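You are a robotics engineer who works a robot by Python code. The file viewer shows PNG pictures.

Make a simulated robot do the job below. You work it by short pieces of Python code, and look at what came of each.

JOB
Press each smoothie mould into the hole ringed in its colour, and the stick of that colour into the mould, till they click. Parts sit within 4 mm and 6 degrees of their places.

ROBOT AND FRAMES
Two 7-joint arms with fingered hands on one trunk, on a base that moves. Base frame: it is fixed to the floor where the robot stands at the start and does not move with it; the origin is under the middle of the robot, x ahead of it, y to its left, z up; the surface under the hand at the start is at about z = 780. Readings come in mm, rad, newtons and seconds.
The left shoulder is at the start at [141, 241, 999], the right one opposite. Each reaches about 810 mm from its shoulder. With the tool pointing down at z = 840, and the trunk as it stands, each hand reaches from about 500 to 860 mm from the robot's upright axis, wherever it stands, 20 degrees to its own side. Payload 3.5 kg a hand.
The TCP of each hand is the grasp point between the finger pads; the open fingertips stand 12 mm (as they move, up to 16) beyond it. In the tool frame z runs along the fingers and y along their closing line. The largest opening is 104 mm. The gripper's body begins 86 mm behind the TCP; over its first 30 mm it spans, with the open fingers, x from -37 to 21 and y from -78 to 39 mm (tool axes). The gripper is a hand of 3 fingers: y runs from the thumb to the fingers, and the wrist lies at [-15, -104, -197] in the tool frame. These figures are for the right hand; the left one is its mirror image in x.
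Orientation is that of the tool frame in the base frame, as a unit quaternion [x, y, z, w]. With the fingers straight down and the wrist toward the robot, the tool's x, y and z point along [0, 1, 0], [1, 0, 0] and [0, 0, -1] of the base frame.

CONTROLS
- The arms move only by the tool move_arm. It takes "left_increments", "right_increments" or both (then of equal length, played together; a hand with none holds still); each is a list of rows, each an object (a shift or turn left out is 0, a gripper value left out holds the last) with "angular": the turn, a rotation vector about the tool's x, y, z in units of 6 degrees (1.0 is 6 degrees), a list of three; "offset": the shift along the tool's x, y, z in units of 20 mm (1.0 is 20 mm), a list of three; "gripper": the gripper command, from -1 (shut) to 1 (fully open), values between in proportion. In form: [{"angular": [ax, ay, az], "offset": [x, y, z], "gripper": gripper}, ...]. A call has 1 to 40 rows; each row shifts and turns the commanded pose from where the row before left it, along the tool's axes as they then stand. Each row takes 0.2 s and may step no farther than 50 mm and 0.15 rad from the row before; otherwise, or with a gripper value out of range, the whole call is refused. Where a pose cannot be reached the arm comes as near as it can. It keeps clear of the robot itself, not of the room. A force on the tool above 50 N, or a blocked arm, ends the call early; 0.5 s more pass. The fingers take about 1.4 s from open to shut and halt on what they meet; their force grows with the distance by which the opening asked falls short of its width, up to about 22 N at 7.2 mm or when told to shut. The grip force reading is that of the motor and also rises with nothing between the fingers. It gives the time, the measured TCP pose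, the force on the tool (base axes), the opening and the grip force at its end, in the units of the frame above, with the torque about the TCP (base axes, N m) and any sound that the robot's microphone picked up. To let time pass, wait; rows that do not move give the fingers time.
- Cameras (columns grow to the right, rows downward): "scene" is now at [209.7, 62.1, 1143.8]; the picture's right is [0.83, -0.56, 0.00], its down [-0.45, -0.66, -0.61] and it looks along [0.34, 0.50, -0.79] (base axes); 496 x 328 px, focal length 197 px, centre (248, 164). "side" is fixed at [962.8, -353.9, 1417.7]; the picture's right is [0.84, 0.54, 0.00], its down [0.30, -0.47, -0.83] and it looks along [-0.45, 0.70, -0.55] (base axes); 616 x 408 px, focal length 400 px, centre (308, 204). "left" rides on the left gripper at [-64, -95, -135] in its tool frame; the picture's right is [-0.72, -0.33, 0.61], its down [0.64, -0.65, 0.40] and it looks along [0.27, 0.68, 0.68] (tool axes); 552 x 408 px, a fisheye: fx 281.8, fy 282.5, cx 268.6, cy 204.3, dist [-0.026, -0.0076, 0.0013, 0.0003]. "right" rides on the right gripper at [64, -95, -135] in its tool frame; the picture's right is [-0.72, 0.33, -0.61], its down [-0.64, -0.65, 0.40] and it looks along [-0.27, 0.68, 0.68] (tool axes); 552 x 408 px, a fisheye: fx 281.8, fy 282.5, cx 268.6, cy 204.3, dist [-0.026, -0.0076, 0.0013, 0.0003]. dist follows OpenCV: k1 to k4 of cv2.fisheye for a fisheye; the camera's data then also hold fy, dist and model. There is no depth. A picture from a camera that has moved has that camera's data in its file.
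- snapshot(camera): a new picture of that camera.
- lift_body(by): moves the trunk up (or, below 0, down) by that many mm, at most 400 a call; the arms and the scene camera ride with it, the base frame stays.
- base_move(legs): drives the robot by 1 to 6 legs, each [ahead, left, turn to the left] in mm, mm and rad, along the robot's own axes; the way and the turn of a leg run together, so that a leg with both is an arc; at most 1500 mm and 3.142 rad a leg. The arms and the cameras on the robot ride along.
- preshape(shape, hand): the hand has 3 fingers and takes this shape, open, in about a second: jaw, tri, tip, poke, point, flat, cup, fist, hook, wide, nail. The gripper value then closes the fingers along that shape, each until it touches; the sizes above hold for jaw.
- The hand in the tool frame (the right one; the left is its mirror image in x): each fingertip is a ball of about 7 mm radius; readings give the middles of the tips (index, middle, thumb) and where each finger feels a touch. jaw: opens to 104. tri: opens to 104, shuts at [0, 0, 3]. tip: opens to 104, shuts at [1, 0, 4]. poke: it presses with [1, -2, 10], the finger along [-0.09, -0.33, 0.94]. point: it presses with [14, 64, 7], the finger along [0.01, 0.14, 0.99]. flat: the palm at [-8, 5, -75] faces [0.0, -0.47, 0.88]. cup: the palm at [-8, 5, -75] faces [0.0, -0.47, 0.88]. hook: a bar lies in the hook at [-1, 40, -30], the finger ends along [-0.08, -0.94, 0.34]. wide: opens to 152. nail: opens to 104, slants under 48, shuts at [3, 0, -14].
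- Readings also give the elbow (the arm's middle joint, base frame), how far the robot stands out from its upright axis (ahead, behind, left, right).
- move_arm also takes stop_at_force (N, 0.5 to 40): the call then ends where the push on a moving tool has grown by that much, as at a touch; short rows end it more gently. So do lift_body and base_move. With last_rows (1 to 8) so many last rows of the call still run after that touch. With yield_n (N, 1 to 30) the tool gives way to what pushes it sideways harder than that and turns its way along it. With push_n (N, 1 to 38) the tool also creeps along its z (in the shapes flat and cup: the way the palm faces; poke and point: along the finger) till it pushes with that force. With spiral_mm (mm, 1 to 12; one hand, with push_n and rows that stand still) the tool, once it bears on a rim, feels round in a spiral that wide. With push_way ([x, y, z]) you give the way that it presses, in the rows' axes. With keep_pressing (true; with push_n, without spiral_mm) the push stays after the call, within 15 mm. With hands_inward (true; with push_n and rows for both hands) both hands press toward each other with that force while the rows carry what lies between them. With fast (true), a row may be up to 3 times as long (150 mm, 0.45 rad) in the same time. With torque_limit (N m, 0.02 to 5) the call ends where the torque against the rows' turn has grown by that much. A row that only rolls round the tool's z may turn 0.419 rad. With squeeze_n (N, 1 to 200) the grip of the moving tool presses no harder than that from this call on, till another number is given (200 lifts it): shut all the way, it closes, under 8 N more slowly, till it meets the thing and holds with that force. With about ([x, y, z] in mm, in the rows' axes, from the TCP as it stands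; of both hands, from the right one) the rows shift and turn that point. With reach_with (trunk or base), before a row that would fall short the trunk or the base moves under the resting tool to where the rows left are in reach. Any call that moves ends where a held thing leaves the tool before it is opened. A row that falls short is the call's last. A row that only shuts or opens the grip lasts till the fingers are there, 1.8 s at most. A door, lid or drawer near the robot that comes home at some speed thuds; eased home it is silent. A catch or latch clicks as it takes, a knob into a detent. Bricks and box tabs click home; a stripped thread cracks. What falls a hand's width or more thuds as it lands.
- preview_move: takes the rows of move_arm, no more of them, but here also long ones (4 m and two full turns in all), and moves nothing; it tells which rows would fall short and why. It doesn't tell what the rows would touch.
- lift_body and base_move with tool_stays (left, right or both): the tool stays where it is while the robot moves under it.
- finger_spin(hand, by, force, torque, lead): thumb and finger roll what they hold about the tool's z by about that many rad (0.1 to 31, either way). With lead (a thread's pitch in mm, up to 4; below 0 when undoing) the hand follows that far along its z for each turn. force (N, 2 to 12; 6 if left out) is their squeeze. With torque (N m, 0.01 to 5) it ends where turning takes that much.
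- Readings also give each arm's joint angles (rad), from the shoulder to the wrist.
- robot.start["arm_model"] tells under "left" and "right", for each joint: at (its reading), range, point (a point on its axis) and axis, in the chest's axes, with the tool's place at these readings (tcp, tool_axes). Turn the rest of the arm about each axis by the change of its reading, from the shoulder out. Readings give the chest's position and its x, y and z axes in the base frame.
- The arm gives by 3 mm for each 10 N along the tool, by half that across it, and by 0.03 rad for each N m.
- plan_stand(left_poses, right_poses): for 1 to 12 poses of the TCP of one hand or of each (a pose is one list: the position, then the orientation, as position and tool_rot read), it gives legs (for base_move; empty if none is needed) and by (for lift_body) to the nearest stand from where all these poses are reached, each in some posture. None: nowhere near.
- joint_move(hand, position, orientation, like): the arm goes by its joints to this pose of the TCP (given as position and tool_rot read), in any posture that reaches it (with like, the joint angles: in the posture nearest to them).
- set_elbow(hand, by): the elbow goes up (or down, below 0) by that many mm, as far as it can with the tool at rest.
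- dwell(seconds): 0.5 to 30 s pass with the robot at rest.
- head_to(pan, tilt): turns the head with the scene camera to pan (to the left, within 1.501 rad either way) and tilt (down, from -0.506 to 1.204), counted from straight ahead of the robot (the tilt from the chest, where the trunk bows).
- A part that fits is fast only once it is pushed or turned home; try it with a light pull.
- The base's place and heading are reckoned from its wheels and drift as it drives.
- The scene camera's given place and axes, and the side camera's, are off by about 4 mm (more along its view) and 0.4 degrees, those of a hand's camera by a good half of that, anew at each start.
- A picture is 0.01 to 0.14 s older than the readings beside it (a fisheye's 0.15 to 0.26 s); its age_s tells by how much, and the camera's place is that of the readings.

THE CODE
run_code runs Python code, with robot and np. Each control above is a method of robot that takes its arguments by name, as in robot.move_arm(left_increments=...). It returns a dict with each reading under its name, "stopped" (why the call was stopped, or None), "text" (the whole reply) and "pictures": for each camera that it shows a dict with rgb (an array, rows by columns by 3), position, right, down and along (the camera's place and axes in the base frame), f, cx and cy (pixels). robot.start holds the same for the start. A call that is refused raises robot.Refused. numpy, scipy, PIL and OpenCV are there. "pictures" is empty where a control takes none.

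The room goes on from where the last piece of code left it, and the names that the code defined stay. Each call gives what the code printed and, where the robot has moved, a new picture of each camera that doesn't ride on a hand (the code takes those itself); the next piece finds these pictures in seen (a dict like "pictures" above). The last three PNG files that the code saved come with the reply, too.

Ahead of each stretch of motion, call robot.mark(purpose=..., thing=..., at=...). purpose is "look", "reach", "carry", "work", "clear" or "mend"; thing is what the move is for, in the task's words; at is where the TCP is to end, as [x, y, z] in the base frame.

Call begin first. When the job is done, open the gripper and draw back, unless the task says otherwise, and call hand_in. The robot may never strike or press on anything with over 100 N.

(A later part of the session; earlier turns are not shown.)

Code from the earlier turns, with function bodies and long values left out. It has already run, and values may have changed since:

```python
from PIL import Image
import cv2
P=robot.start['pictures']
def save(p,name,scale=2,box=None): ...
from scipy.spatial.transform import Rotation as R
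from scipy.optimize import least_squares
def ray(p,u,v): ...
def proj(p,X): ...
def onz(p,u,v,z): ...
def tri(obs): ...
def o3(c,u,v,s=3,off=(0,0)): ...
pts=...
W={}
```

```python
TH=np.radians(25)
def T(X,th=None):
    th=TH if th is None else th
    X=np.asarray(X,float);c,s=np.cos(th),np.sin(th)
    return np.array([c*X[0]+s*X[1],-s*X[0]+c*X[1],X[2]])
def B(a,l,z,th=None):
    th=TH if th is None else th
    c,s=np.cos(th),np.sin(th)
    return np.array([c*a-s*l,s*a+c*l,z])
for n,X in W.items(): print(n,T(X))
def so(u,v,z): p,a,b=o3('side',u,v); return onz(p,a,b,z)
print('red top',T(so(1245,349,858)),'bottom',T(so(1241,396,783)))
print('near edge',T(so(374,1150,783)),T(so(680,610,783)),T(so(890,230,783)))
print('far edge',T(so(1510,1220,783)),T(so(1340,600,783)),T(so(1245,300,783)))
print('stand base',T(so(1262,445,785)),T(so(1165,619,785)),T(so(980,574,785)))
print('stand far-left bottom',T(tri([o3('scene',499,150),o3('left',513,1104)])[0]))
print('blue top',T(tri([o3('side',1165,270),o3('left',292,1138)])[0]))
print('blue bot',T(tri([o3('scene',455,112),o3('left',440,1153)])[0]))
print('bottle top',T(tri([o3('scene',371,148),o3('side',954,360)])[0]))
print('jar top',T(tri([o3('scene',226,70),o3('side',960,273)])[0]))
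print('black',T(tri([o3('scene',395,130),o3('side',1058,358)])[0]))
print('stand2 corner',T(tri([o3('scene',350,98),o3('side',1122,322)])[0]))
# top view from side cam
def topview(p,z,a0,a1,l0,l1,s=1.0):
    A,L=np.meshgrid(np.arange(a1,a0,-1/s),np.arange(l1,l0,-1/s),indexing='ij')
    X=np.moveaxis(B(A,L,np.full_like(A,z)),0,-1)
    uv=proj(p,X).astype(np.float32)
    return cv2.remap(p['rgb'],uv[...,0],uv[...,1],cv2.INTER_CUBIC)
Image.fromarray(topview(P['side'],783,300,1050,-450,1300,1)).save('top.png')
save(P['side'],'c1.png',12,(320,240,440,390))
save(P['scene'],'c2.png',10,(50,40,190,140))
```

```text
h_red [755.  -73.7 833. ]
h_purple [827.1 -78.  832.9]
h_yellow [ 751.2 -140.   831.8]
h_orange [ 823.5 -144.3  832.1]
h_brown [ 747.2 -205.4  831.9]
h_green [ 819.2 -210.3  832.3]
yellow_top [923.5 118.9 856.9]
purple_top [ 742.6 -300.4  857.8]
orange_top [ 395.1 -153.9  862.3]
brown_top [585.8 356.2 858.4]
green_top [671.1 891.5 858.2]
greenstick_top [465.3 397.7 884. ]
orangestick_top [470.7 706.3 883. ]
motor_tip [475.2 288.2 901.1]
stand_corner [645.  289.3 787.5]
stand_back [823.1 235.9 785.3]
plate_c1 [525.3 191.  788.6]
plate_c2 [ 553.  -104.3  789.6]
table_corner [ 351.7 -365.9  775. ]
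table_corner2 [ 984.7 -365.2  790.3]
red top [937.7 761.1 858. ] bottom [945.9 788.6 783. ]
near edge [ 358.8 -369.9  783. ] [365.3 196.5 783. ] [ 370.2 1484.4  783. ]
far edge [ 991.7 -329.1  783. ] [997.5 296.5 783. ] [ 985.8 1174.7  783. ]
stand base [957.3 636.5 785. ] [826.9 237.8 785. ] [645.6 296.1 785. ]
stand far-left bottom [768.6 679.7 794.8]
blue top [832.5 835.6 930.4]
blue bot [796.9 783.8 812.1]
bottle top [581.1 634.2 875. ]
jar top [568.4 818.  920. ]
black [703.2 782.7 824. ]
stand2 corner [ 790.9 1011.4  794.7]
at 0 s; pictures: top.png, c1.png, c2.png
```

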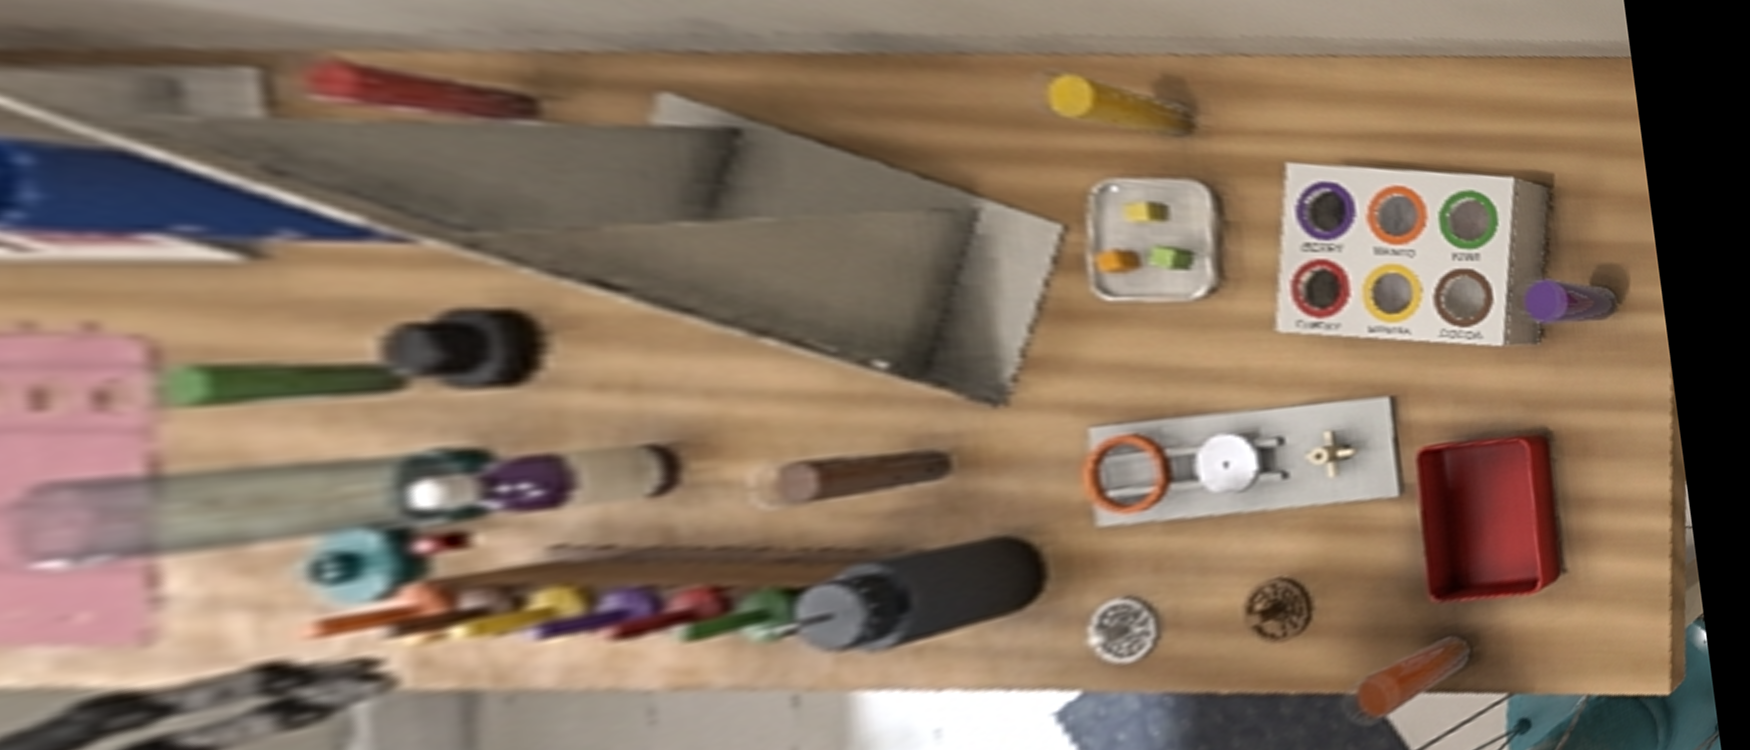

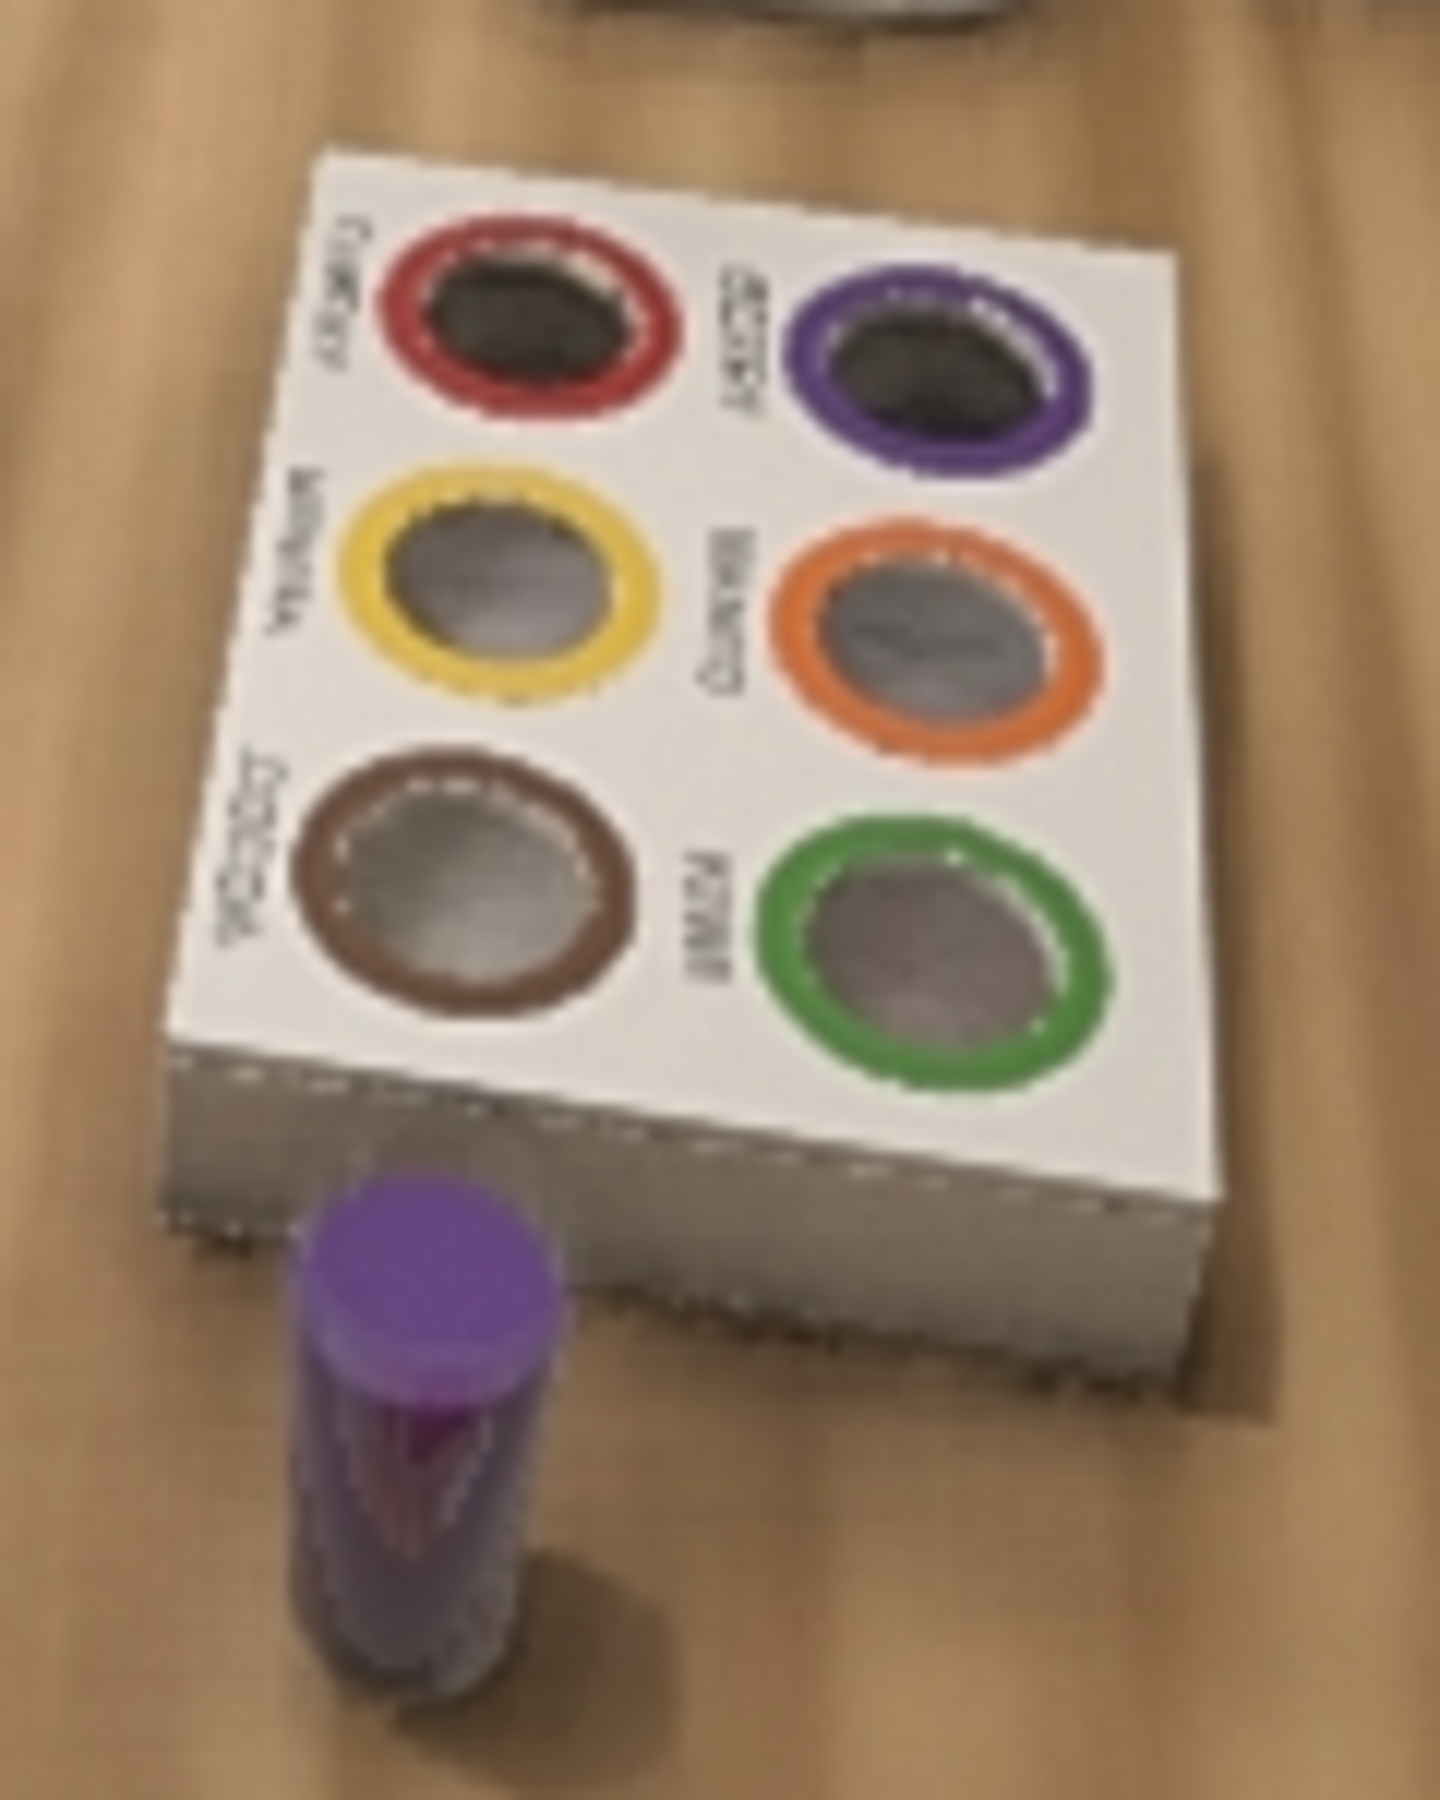

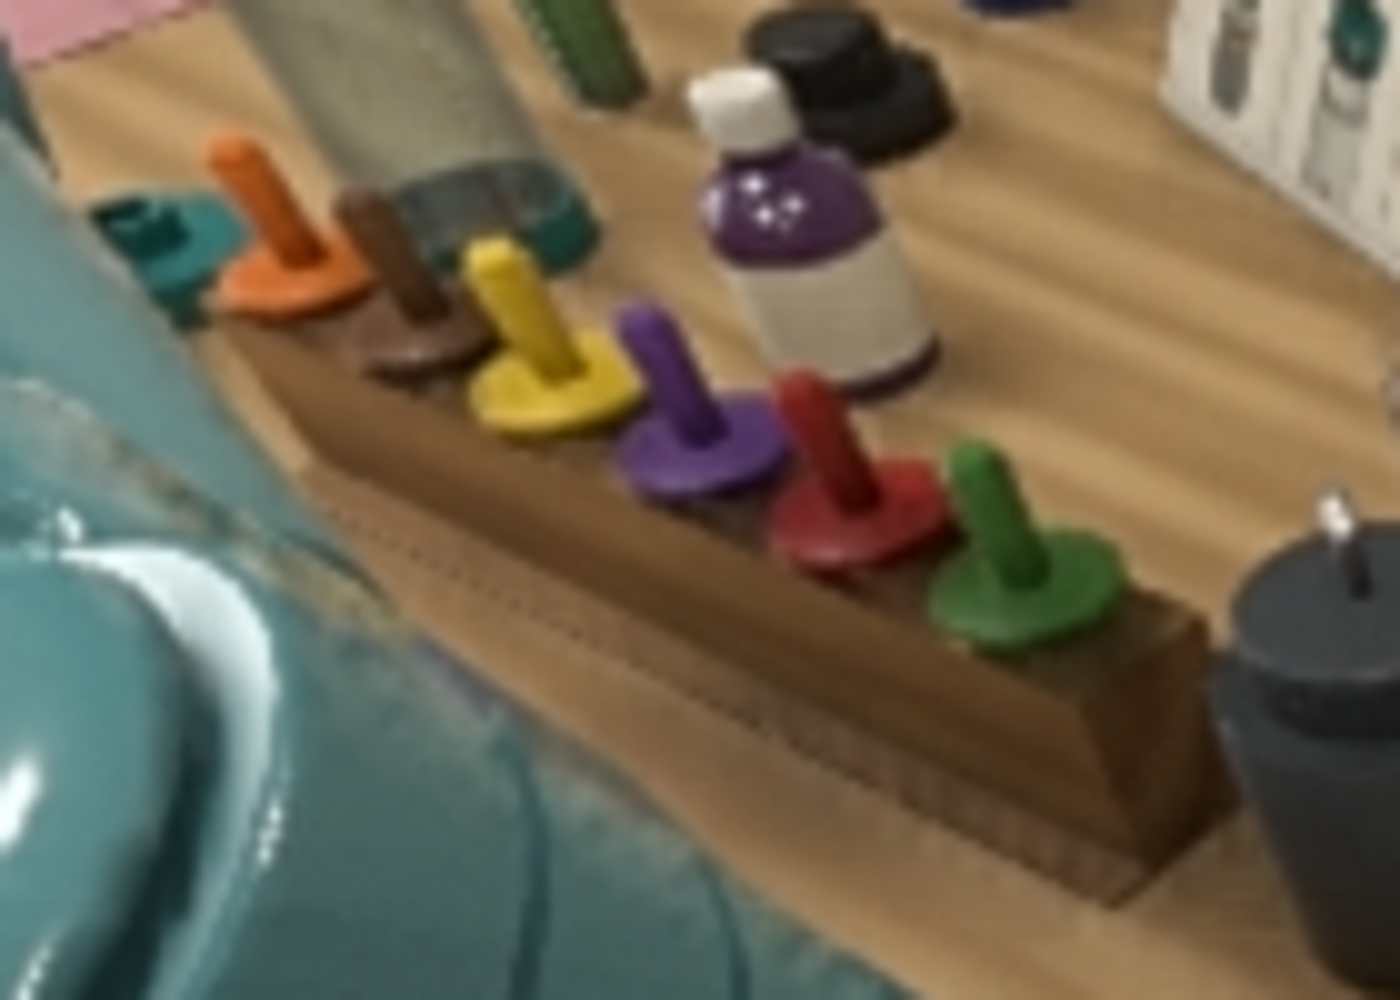

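```python
R0=np.array([[0,1,0],[1,0,0],[0,0,-1.]]).T
def Rt(yaw=0,pitch=0,roll=0):
    # yaw about base z (deg, base frame); pitch: fingers lean forward(+) along the tool's y; roll: fingers lean along tool's x (+ = to left)
    return R.from_euler('z',yaw,degrees=True).as_matrix()@R.from_euler('y',-pitch,degrees=True).as_matrix()@R.from_euler('x',roll,degrees=True).as_matrix()@R0
def pose(X,M): return list(map(float,X))+list(map(float,R.from_matrix(M).as_quat()))
for hand in ['right','left']:
    for nm,X in [('hgreen',W['h_green']+[0,0,25]),('hred',W['h_red']+[0,0,25]),('orange',W['orange_top']),('purple',W['purple_top']),('yellow',W['yellow_top']),('red',B(940,775,858))]:
        for yaw in [25]:
            try:
                r=robot.plan_stand(**{hand+'_poses':[pose(X,Rt(yaw))]})
                print(hand,nm,yaw,r['text'] if isinstance(r,dict) and 'text' in r else r)
            except Exception as e: print(hand,nm,e)
```

```text
right hgreen 25 legs: [[75.0, 75.0, 0.0], [0.0, 0.0, 0.524]]
by: 0.0
right hred 25 legs: [[0.0, 75.0, 0.0], [0.0, 0.0, 0.524]]
by: 0.0
right orange 25 legs: []
by: 0.0
right purple 25 legs: [[75.0, 75.0, 0.0], [0.0, 0.0, 0.262]]
by: 0.0
right yellow 25 legs: [[150.0, 150.0, 0.0], [0.0, 0.0, 1.047]]
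by: 100.0
right red 25 legs: [[-75.0, 750.0, 0.0], [0.0, 0.0, 1.047]]
by: 100.0
left hgreen 25 legs: [[150.0, -75.0, 0.0]]
by: 0.0
left hred 25 legs: []
by: -100.0
left orange 25 legs: []
by: 0.0
left purple 25 legs: [[150.0, -75.0, 0.0]]
by: 0.0
left yellow 25 legs: [[75.0, 75.0, 0.0], [0.0, 0.0, -0.262]]
by: 0.0
left red 25 legs: [[-150.0, 600.0, 0.0], [0.0, 0.0, -0.262]]
by: 0.0
at 0 s; pictures: scene, side
```

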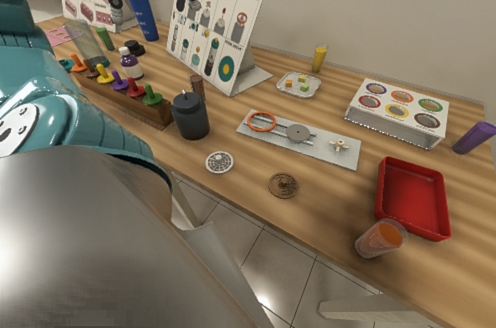

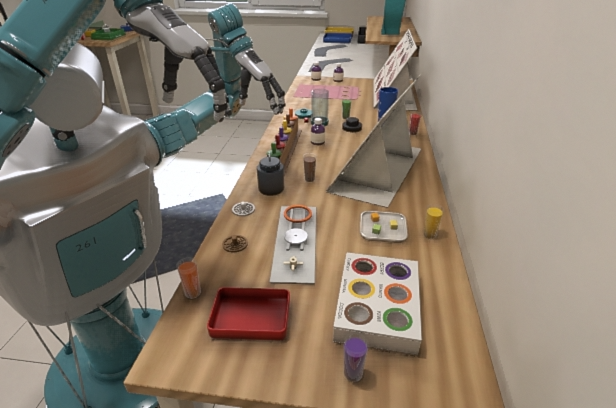

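```python
AM=robot.start['arm_model']
def rotm(a,t):
    K=np.array([[0,-a[2],a[1]],[a[2],0,-a[0]],[-a[1],a[0],0]]);return np.eye(3)+np.sin(t)*K+(1-np.cos(t))*K@K
AMx={h:dict(at=np.array(AM[h]['at']),rng=np.array(AM[h]['range']),pt=np.array(AM[h]['point']),ax=np.array(AM[h]['axis'])/np.linalg.norm(AM[h]['axis'],axis=1)[:,None],tcp=np.array(AM[h]['tcp']),M=R.from_matrix(np.array(AM[h]['tool_axes']).T).as_matrix()) for h in AM}
def fk(h,q,full=False):
    m=AMx[h];Rm=np.eye(3);t=np.zeros(3);ps=[];axs=[]
    for i in range(7):
        ps.append(Rm@m['pt'][i]+t);axs.append(Rm@m['ax'][i])
        Ri=rotm(m['ax'][i],q[i]-m['at'][i])
        t=t+Rm@(m['pt'][i]-Ri@m['pt'][i]);Rm=Rm@Ri
    if full: return Rm@m['tcp']+t,Rm@m['M'],np.array(ps),np.array(axs)
    return Rm@m['tcp']+t,Rm@m['M']
def ik(h,X,M,q0,iters=60,margin=0.03):
    m=AMx[h];lo=m['rng'][:,0]+margin;hi=m['rng'][:,1]-margin;q=np.clip(np.array(q0,float),lo,hi)
    for it in range(iters):
        p,Mm,ps,axs=fk(h,q,True)
        e=np.r_[(X-p)/200,R.from_matrix(M@Mm.T).as_rotvec()]
        if np.linalg.norm(e)<1e-3: break
        J=np.vstack([np.cross(axs,p-ps).T/200,axs.T])
        free=np.ones(7,bool)
        for _ in range(3):
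            Jf=J*free
            dq=Jf.T@np.linalg.solve(Jf@Jf.T+0.003*np.eye(6),e)
            bad=((q<=lo)&(dq<0))|((q>=hi)&(dq>0))
            if not (bad&free).any():break
            free&=~bad
        n=np.abs(dq).max()
        if n>0.4:dq*=0.4/n
        q=np.clip(q+dq,lo,hi)
    return q,np.linalg.norm(e)*200
S0=robot.start
CH0=(np.array([125.2,0,1006.4]),np.array(S0['chest axes']).T)
def tochest(X,M,ch): return ch[1].T@(X-ch[0]),ch[1].T@M
seedsR=[[0.6,0.4,0.3,1.2,0,0,0],[0.9,0.9,-0.8,1.3,-0.5,-0.5,0],[0.5,1.2,0.8,1.2,0.5,-1,0],AMx['right']['at'],AMx['left']['at']*[1,1,-1,1,-1,1,-1],[0.8,0.3,0,1.0,1.5,-1.0,0],[0.8,0.3,0,1.0,-1.5,-1.0,0]]
def reach(h,X,M,ch):
    Xc,Mc=tochest(X,M,ch);best=(None,1e9)
    for s in seedsR:
        s=np.array(s,float)
        if h=='left': s=s*[1,1,-1,1,-1,1,-1]
        q,e=ik(h,Xc,Mc,s,40)
        if e<best[1]:best=(q,e)
        if e<1:break
    return best
import time;t0=time.time()
for lift in [0,150,300]:
    ch=(CH0[0]+[0,0,lift],CH0[1])
    print('lift',lift)
    for x in range(900,250,-75):
        print(x,''.join('#' if reach('right',np.array([x,y,858.]),Rt(0),ch)[1]<1 else '.' for y in range(300,-700,-75)))
print(time.time()-t0)
```

```text
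lift 0
900 ..............
825 ......###.....
750 ....#######...
675 ...##########.
600 ..############
525 ..############
450 ..####...#####
375 ..###.....####
300 ...#.......###
lift 150
900 ..............
825 ..............
750 ....#######...
675 ...##########.
600 ..############
525 ..############
450 ..####...#####
375 ..###.....####
300 ...##.....####
lift 300
900 ..............
825 ..............
750 .....#####....
675 ...#########..
600 ...##########.
525 ..############
450 ..############
375 ..############
300 ..############
49.878817081451416
at 0 s; pictures: none, as the robot has not moved
```

```python
for z in [858,1000,1150,1300,1500]:
    for x in [660,720,760,800,840]:
        r=robot.plan_stand(right_poses=[pose([x,-241,z],Rt(0))])
        print(z,x,r['text'].replace('\n',' '))
```

```text
858 660 legs: [] by: 0.0
858 720 legs: [] by: -100.0
858 760 legs: [[75.0, 0.0, 0.0]] by: 0.0
858 800 legs: [[75.0, -75.0, 0.0]] by: -100.0
858 840 legs: [[150.0, -75.0, 0.0]] by: 0.0
1000 660 legs: [] by: 0.0
1000 720 legs: [[75.0, 0.0, 0.0]] by: 0.0
1000 760 legs: [[150.0, -75.0, 0.0]] by: 0.0
1000 800 legs: [[150.0, -75.0, 0.0]] by: 0.0
1000 840 legs: [[150.0, -75.0, 0.0], [0.0, 0.0, 0.262]] by: 0.0
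1150 660 legs: [[75.0, 0.0, 0.0]] by: 100.0
1150 720 legs: [[150.0, 0.0, 0.0]] by: 100.0
1150 760 legs: [[150.0, 0.0, 0.0]] by: 200.0
1150 800 legs: [[150.0, 0.0, 0.0], [0.0, 0.0, 0.262]] by: 100.0
1150 840 legs: [[225.0, 0.0, 0.0]] by: 200.0
1300 660 legs: [[150.0, 0.0, 0.0]] by: 200.0
1300 720 legs: [[150.0, 0.0, 0.0]] by: 300.0
1300 760 legs: [[225.0, 0.0, 0.0]] by: 200.0
1300 800 legs: [[225.0, 0.0, 0.0]] by: 300.0
1300 840 legs: [[225.0, 0.0, 0.0], [0.0, 0.0, 0.262]] by: 300.0
1500 660 legs: [[150.0, 0.0, 0.0]] by: 500.0
1500 720 legs: [[225.0, 0.0, 0.0]] by: 400.0
1500 760 legs: [[150.0, 0.0, 0.0], [0.0, 0.0, 0.262]] by: 500.0
1500 800 legs: [[150.0, 0.0, 0.0], [0.0, 0.0, 0.524]] by: 500.0
1500 840 legs: [[150.0, 0.0, 0.0], [0.0, 0.0, 0.524]] by: 600.0
at 0 s; pictures: scene, side
```

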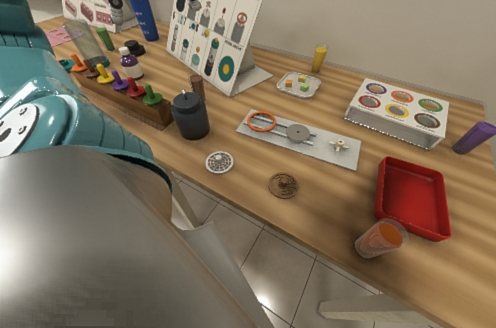

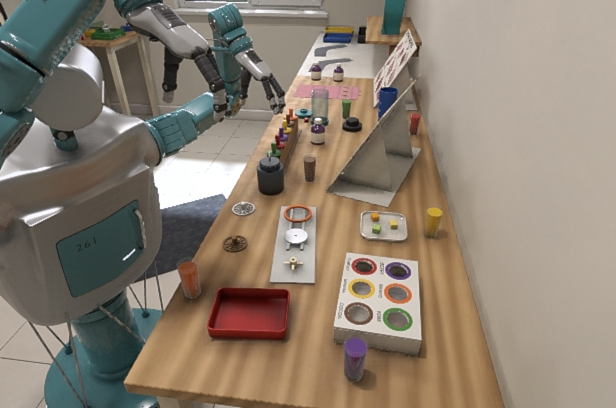

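```python
def sym(p1,p2):
    def f(v):
        return np.r_[proj(P['side'],[v[0],-v[1],v[2]])-o3('side',*p1)[1:],proj(P['side'],[v[0],v[1],v[2]])-o3('side',*p2)[1:]]
    r=least_squares(f,[200,100,850]);return r.x,r.fun
print(sym((75,665),(440,500)))
print(sym((170,728),(412,600)))
print(sym((220,890),(440,765)))
# overlay of planes x=const at table height
im=cv2.resize(P['side']['rgb'],None,fx=3,fy=3,interpolation=cv2.INTER_CUBIC).copy()
def dl(im,p,pts,col,s=3,off=(0,0),th=1):
    uv=(proj(p,np.array(pts,float))-off+.5)*s-.5
    cv2.polylines(im,[np.round(uv*16).astype(np.int32)],False,col,th,cv2.LINE_AA,4)
def circ(c,r,n=40): 
    t=np.linspace(0,2*np.pi,n);return np.array(c)+np.c_[r*np.cos(t),r*np.sin(t),0*t]
dl(im,P['side'],circ([0,0,200],240),(255,0,0))
dl(im,P['side'],[[0,0,0],[0,0,1300]],(255,255,0))
dl(im,P['side'],circ([0,0,600],100),(255,0,0))
Image.fromarray(im[300:,:800]).save('o.png')
print(robot.preview_move(right_increments=[dict(offset=[0,0,5])])['text'])
```

```text
(array([212.3, 133.3, 986.7]), array([ 0.7,  1.4, -0.8, -1.7]))
(array([200.9,  96. , 909.1]), array([ 0.3,  0.5, -0.3, -0.6]))
(array([166.1,  97.3, 730.5]), array([ 1.6,  2.4, -1.8, -2.7]))
every row is in reach
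right fingertips at the last pose, as now bent (base frame): [[550.0, 60.0, 1102.0], [551.0, 43.0, 1101.0], [433.0, 54.0, 1103.0]]
at 0 s; pictures: scene, side, o.png
```

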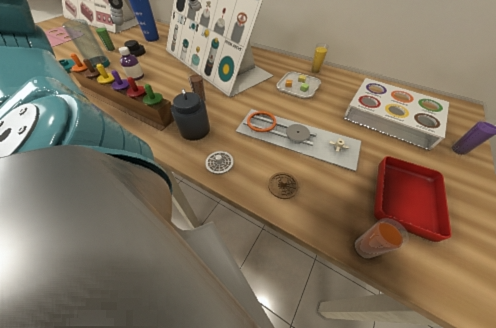

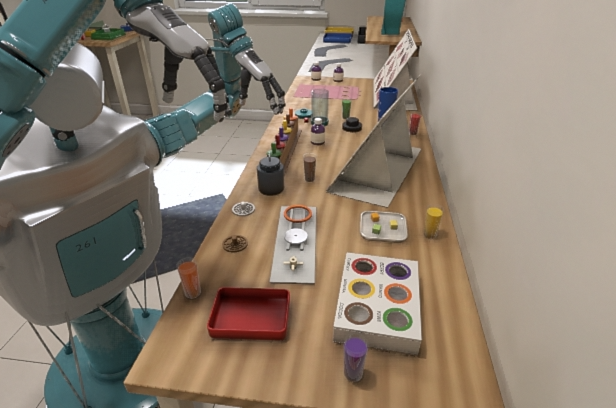

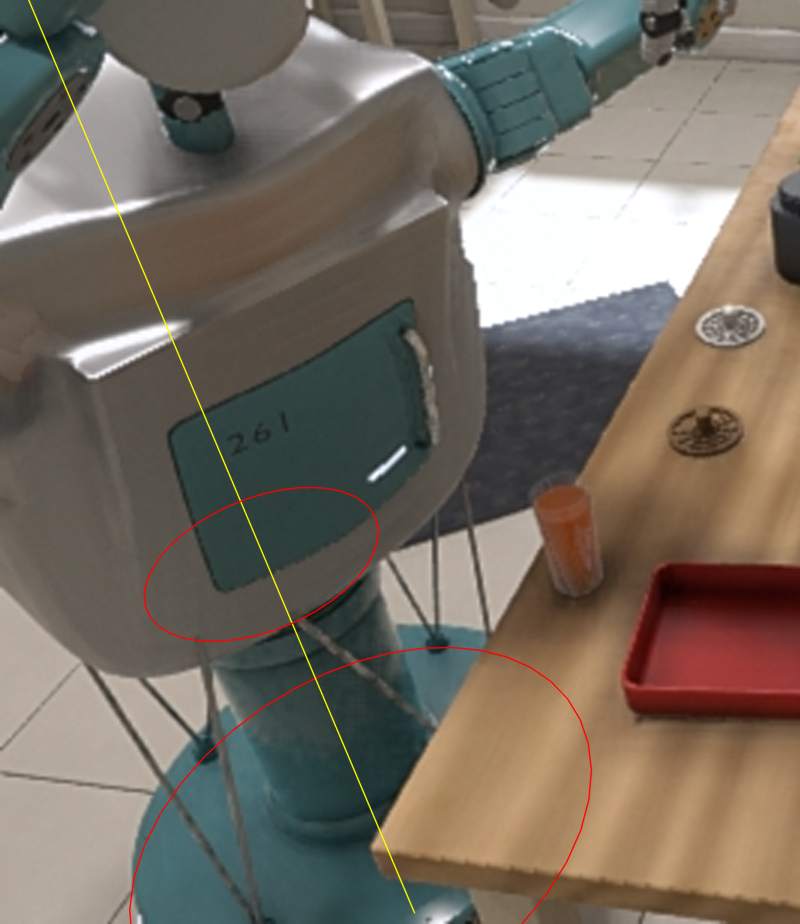

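```python
import pickle
ST={'r':robot.start}
PICS=[]
def upd(r,show=True):
    ST['r']=r
    if show:
        print('t',r.get('time_s'),'stopped:',r.get('stopped'))
    return r
def cur(h):
    r=ST['r'];return np.array(r[h+'_position'],float),R.from_quat(r[h+'_tool_rot']).as_matrix()
def snap(cam,tag):
    r=robot.snapshot(camera=cam);p=dict(r['pictures'][cam]);p['cam']=cam;p['tag']=tag;p['stand']=ST.get('stand',0)
    for k in ['left_position','left_tool_rot','right_position','right_tool_rot','robot x, y, heading']:
        if k in r:p[k]=r[k]
    PICS.append(p);PI[tag]=p;return p
PI={}
for c in P:
    p=P[c];p['cam']=c;p['tag']=c+'0';p['stand']=0;PICS.append(p);PI[c+'0']=p
robot.mark(purpose='reach',thing='orange mould',at=[423,27,855])
r=upd(robot.lift_body(by=150,tool_stays='both'))
print(r['text'])
```

```text
t 2.9 stopped: None
time_s: 2.9
left_position: [299.7, 441.4, 1045.3]
left_tool_rot: [0.707, 0.707, 0.0, 0.0]
left_wrist_force: [0.0, -0.4, 1.0]
left_moment: [0.01, -0.01, -0.01]
left_finger_gap: 103.8
left_finger_force: 0.1
left_shape: jaw
left_fingertips: [[-5.6, 57.5, 3.1], [10.5, 59.0, 3.9], [0.7, -58.5, 2.2]]
left_joint angles: [-0.988, 1.026, 1.733, 2.416, 1.623, -1.454, 0.305]
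left_elbow: [-45.1, 513.1, 1103.9]
right_position: [493.2, 54.4, 1203.3]
right_tool_rot: [0.707, 0.707, 0.0, 0.001]
right_wrist_force: [-0.2, 0.2, 0.1]
right_moment: [0.04, 0.01, 0.0]
right_finger_gap: 103.5
right_finger_force: 0.1
right_shape: jaw
right_fingertips: [[6.6, 58.2, 3.6], [-10.4, 59.1, 4.2], [0.1, -59.5, 1.8]]
right_joint angles: [2.204, 0.01, -1.274, 1.379, 1.328, -1.819, 1.311]
right_elbow: [347.4, -216.9, 1291.8]
trunk travel left (down, up): [-250.0, 504.0]
robot x, y, heading: [-2.6, -0.4, -0.004]
stands out: [569.0, 240.0, 574.0, 300.0]
chest position: [61.7, 0.6, 1155.0]
chest axes: [[0.9851, 0.0, -0.1718], [0.0, 1.0, 0.0], [0.1718, 0.0, 0.9851]]
head pan, tilt: [0.972, 0.918]
at 3 s; pictures: scene, side
```

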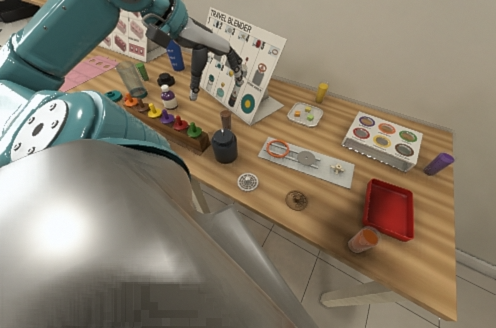

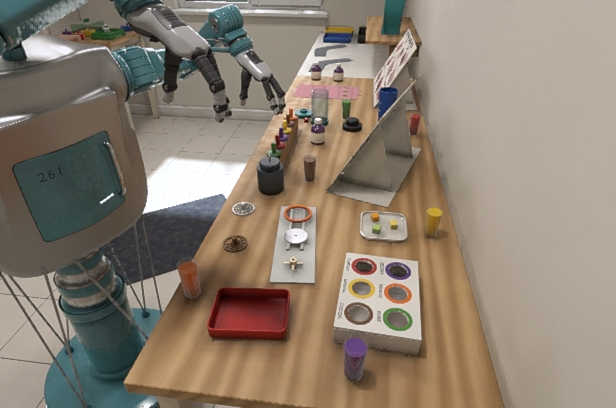

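```python
from scipy.spatial.transform import Slerp
def g_of(gap): return float(np.clip(gap/52.-1,-1,1))
def dense(X0,M0,wps,rad=60):
    # wps: list of (X,M or None); rounded corners
    Xs=[np.array(X0,float)]+[np.array(w[0],float) for w in wps]
    Ms=[M0]
    for w in wps: Ms.append(Ms[-1] if w[1] is None else w[1])
    pts=[Xs[0]];par=[0.]
    def seg(a,b,pa,pb):
        for t in np.linspace(0,1,30)[1:]: pts.append(a+(b-a)*t);par.append(pa+(pb-pa)*t)
    last=Xs[0];lp=0.
    for i in range(1,len(Xs)-1):
        d1=np.linalg.norm(Xs[i]-Xs[i-1]);d2=np.linalg.norm(Xs[i+1]-Xs[i])
        rr=wps[i-1][2] if len(wps[i-1])>2 else rad
        f1=min(rr/max(d1,1e-6),0.5 if i>1 else 0.9);f2=min(rr/max(d2,1e-6),0.5 if i<len(Xs)-2 else 0.9)
        a=Xs[i]+(Xs[i-1]-Xs[i])*f1;b=Xs[i]+(Xs[i+1]-Xs[i])*f2
        seg(last,a,lp,i-f1)
        for t in np.linspace(0,1,30)[1:]:
            pts.append((1-t)**2*a+2*t*(1-t)*Xs[i]+t*t*b);par.append((1-t)**2*(i-f1)+2*t*(1-t)*i+t*t*(i+f2))
        last=b;lp=i+f2
    seg(last,Xs[-1],lp,len(Xs)-1)
    sl=Slerp(np.arange(len(Xs)),R.from_matrix(np.array(Ms)))
    return np.array(pts),np.clip(np.array(par),0,len(Xs)-1),sl
def plan(h,wps,v=42,w=0.125,N=None,rad=60,start=None,ease=(2,3)):
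    X0,M0=cur(h) if start is None else start
    pts,par,sl=dense(X0,M0,wps,rad)
    rs=sl(par)
    ds=np.maximum(np.linalg.norm(np.diff(pts,axis=0),axis=1)/v,(rs[:-1].inv()*rs[1:]).magnitude()/w)+1e-9
    s=np.r_[0,np.cumsum(ds)]
    def prof(n): return np.minimum(1,np.minimum((np.arange(n)+1)/(ease[0]+1),(n-np.arange(n))/(ease[1]+1)))
    if N is None:
        N=1
        while prof(N).sum()<s[-1]:N+=1
    u=np.cumsum(prof(N));u=u/u[-1]*s[-1]
    Xs=np.c_[[np.interp(u,s,pts[:,k]) for k in range(3)]].T
    pp=np.interp(u,s,par)
    Ms=sl(pp).as_matrix()
    return dict(X0=X0,M0=M0,X=Xs,M=Ms,par=pp)
def torows(pl,gap=None,gap_at=0):
    rows=[];X,M=pl['X0'],pl['M0']
    for i,(Xn,Mn) in enumerate(zip(pl['X'],pl['M'])):
        row=dict(offset=(M.T@(Xn-X)/20).tolist(),angular=(R.from_matrix(M.T@Mn).as_rotvec()/np.radians(6)).tolist())
        if gap is not None and i>=gap_at: row['gripper']=g_of(gap)
        rows.append(row);X,M=Xn,Mn
    return rows
def chest():
    r=ST['r'];return np.array(r['chest position'],float),np.array(r['chest axes']).T
def elbow_sim(h,pl,q=None,ch=None):
    ch=chest() if ch is None else ch
    q=np.array(ST['r'][h+'_joint angles']) if q is None else q
    out=[]
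    for X,M in zip(pl['X'],pl['M']):
        q,e=ik(h,*tochest(X,M,ch),q,15,0.0)
        out.append((ch[0]+ch[1]@fk(h,q,True)[2][3],q.copy(),e))
    return out
def brief(r,hs=('left','right')):
    print('t',r['time_s'],'stopped:',r['stopped'])
    for h in hs:
        M=R.from_quat(r[h+'_tool_rot']).as_matrix()
        print(h,r[h+'_position'],'yaw %.1f'%np.degrees(np.arctan2(M[1,1],M[0,1])),'z-axis',np.round(M[:,2],3).tolist(),'F',r[h+'_wrist_force'],'gap',r[h+'_finger_gap'],'grip',r[h+'_finger_force'],'elbow',r[h+'_elbow'],'q',r[h+'_joint angles'])
    known=set(robot.start.keys())
    for k in r:
        if k not in known: print('  ',k,':',r[k])
plR=plan('right',[([423,27,945],Rt(45))]);plL=plan('left',[([380,570,945],Rt(45))],N=len(plR['X']))
for h,pl in (('right',plR),('left',plL)):
    o=elbow_sim(h,pl);print(h,len(o),o[-1][0],np.round(o[-1][1],2).tolist(),max(x[2] for x in o))
print(robot.preview_move(left_increments=torows(plL),right_increments=torows(plR))['text'])
```

```text
right 9 [ 367.5 -336.9 1128.3] [1.66, 0.42, -1.52, 2.13, 0.98, -1.24, 0.99] 0.049897941232455965
left 9 [  17.4  536.3 1127.8] [-1.14, 1.25, 1.34, 2.09, 0.96, -1.29, 1.06] 0.11826564437167676
every row is in reach
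left fingertips at the last pose, as now bent (base frame): [[424.0, 607.0, 943.0], [413.0, 620.0, 942.0], [337.0, 529.0, 944.0]]
right fingertips at the last pose, as now bent (base frame): [[459.0, 72.0, 944.0], [471.0, 61.0, 943.0], [380.0, -15.0, 945.0]]
at 3 s; pictures: scene, side
```

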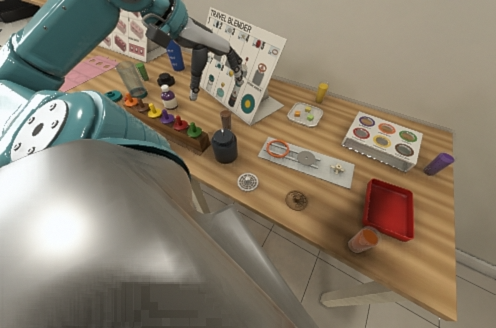

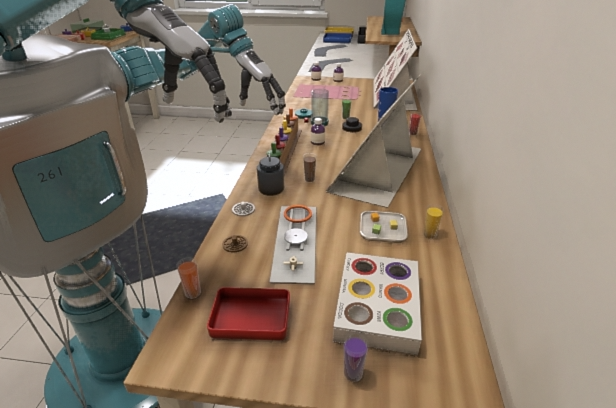

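```python
def go(left=None,right=None,gapL=None,gapR=None,show=True,**kw):
    a={}
    if left is not None:a['left_increments']=torows(left,gapL)
    if right is not None:a['right_increments']=torows(right,gapR)
    r=robot.move_arm(**a,**kw);ST['r']=r
    if show:brief(r,[h for h,x in(('left',left),('right',right)) if x is not None])
    return r
plL=plan('left',[([380,570,945],Rt(20))],N=len(plR['X']))
robot.mark(purpose='reach',thing='orange mould and brown mould',at=[423,27,945])
r=go(plL,plR,68,68)
print(r['text'])
a=snap('right','R1');b=snap('left','L1');print(a.keys())
save(a,'right.png',3);save(b,'left.png',3)
```

```text
t 5.2 stopped: None
left [379.0, 571.0, 946.5] yaw 19.8 z-axis [0.0, 0.0, -1.0] F [0.1, 1.2, 0.4] gap 68.7 grip 0.1 elbow [1.4, 528.4, 1088.0] q [-0.829, 1.141, 1.18, 1.988, 1.183, -1.182, 0.384]
right [422.0, 27.8, 945.9] yaw 45.1 z-axis [-0.004, 0.002, -1.0] F [-0.6, -0.6, 0.1] gap 69.0 grip 0.0 elbow [365.0, -339.0, 1151.2] q [1.737, 0.421, -1.599, 2.126, 1.009, -1.175, 1.037]
   left joints allow a turn about the tool's z of : [3.142, -2.618]
   right joints allow a turn about the tool's z of : [2.269, -3.491]
time_s: 5.2
left_position: [379.0, 571.0, 946.5]
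left_tool_rot: [0.575, 0.818, 0.0, 0.0]
left_wrist_force: [0.1, 1.2, 0.4]
left_moment: [0.01, 0.02, 0.02]
left_finger_gap: 68.7
left_finger_force: 0.1
left_shape: jaw
left_fingertips: [[-5.7, 41.3, 3.9], [11.1, 41.0, 4.4], [0.5, -42.5, 4.0]]
left_joint angles: [-0.829, 1.141, 1.18, 1.988, 1.183, -1.182, 0.384]
left_elbow: [1.4, 528.4, 1088.0]
right_position: [422.0, 27.8, 945.9]
right_tool_rot: [0.382, 0.924, 0.0, -0.002]
right_wrist_force: [-0.6, -0.6, 0.1]
right_moment: [0.01, -0.02, -0.01]
right_finger_gap: 69.0
right_finger_force: 0.0
right_shape: jaw
right_fingertips: [[5.8, 40.8, 4.0], [-10.7, 40.9, 4.2], [-0.2, -42.4, 3.2]]
right_joint angles: [1.737, 0.421, -1.599, 2.126, 1.009, -1.175, 1.037]
right_elbow: [365.0, -339.0, 1151.2]
left joints allow a turn about the tool's z of: [3.142, -2.618]
right joints allow a turn about the tool's z of: [2.269, -3.491]
trunk travel left (down, up): [-250.0, 504.0]
robot x, y, heading: [-2.7, -0.4, -0.004]
stands out: [486.0, 240.0, 613.0, 392.0]
chest position: [61.4, -0.0, 1156.3]
chest axes: [[0.9853, 0.0, -0.1711], [0.0, 1.0, -0.0001], [0.1711, 0.0001, 0.9853]]
head pan, tilt: [0.972, 0.918]
dict_keys(['position', 'right', 'down', 'along', 'f', 'cx', 'cy', 'fy', 'dist', 'model', 'age_s', 'rgb', 'cam', 'tag', 'stand'])
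at 5 s; pictures: scene, side, right.png, left.png
```

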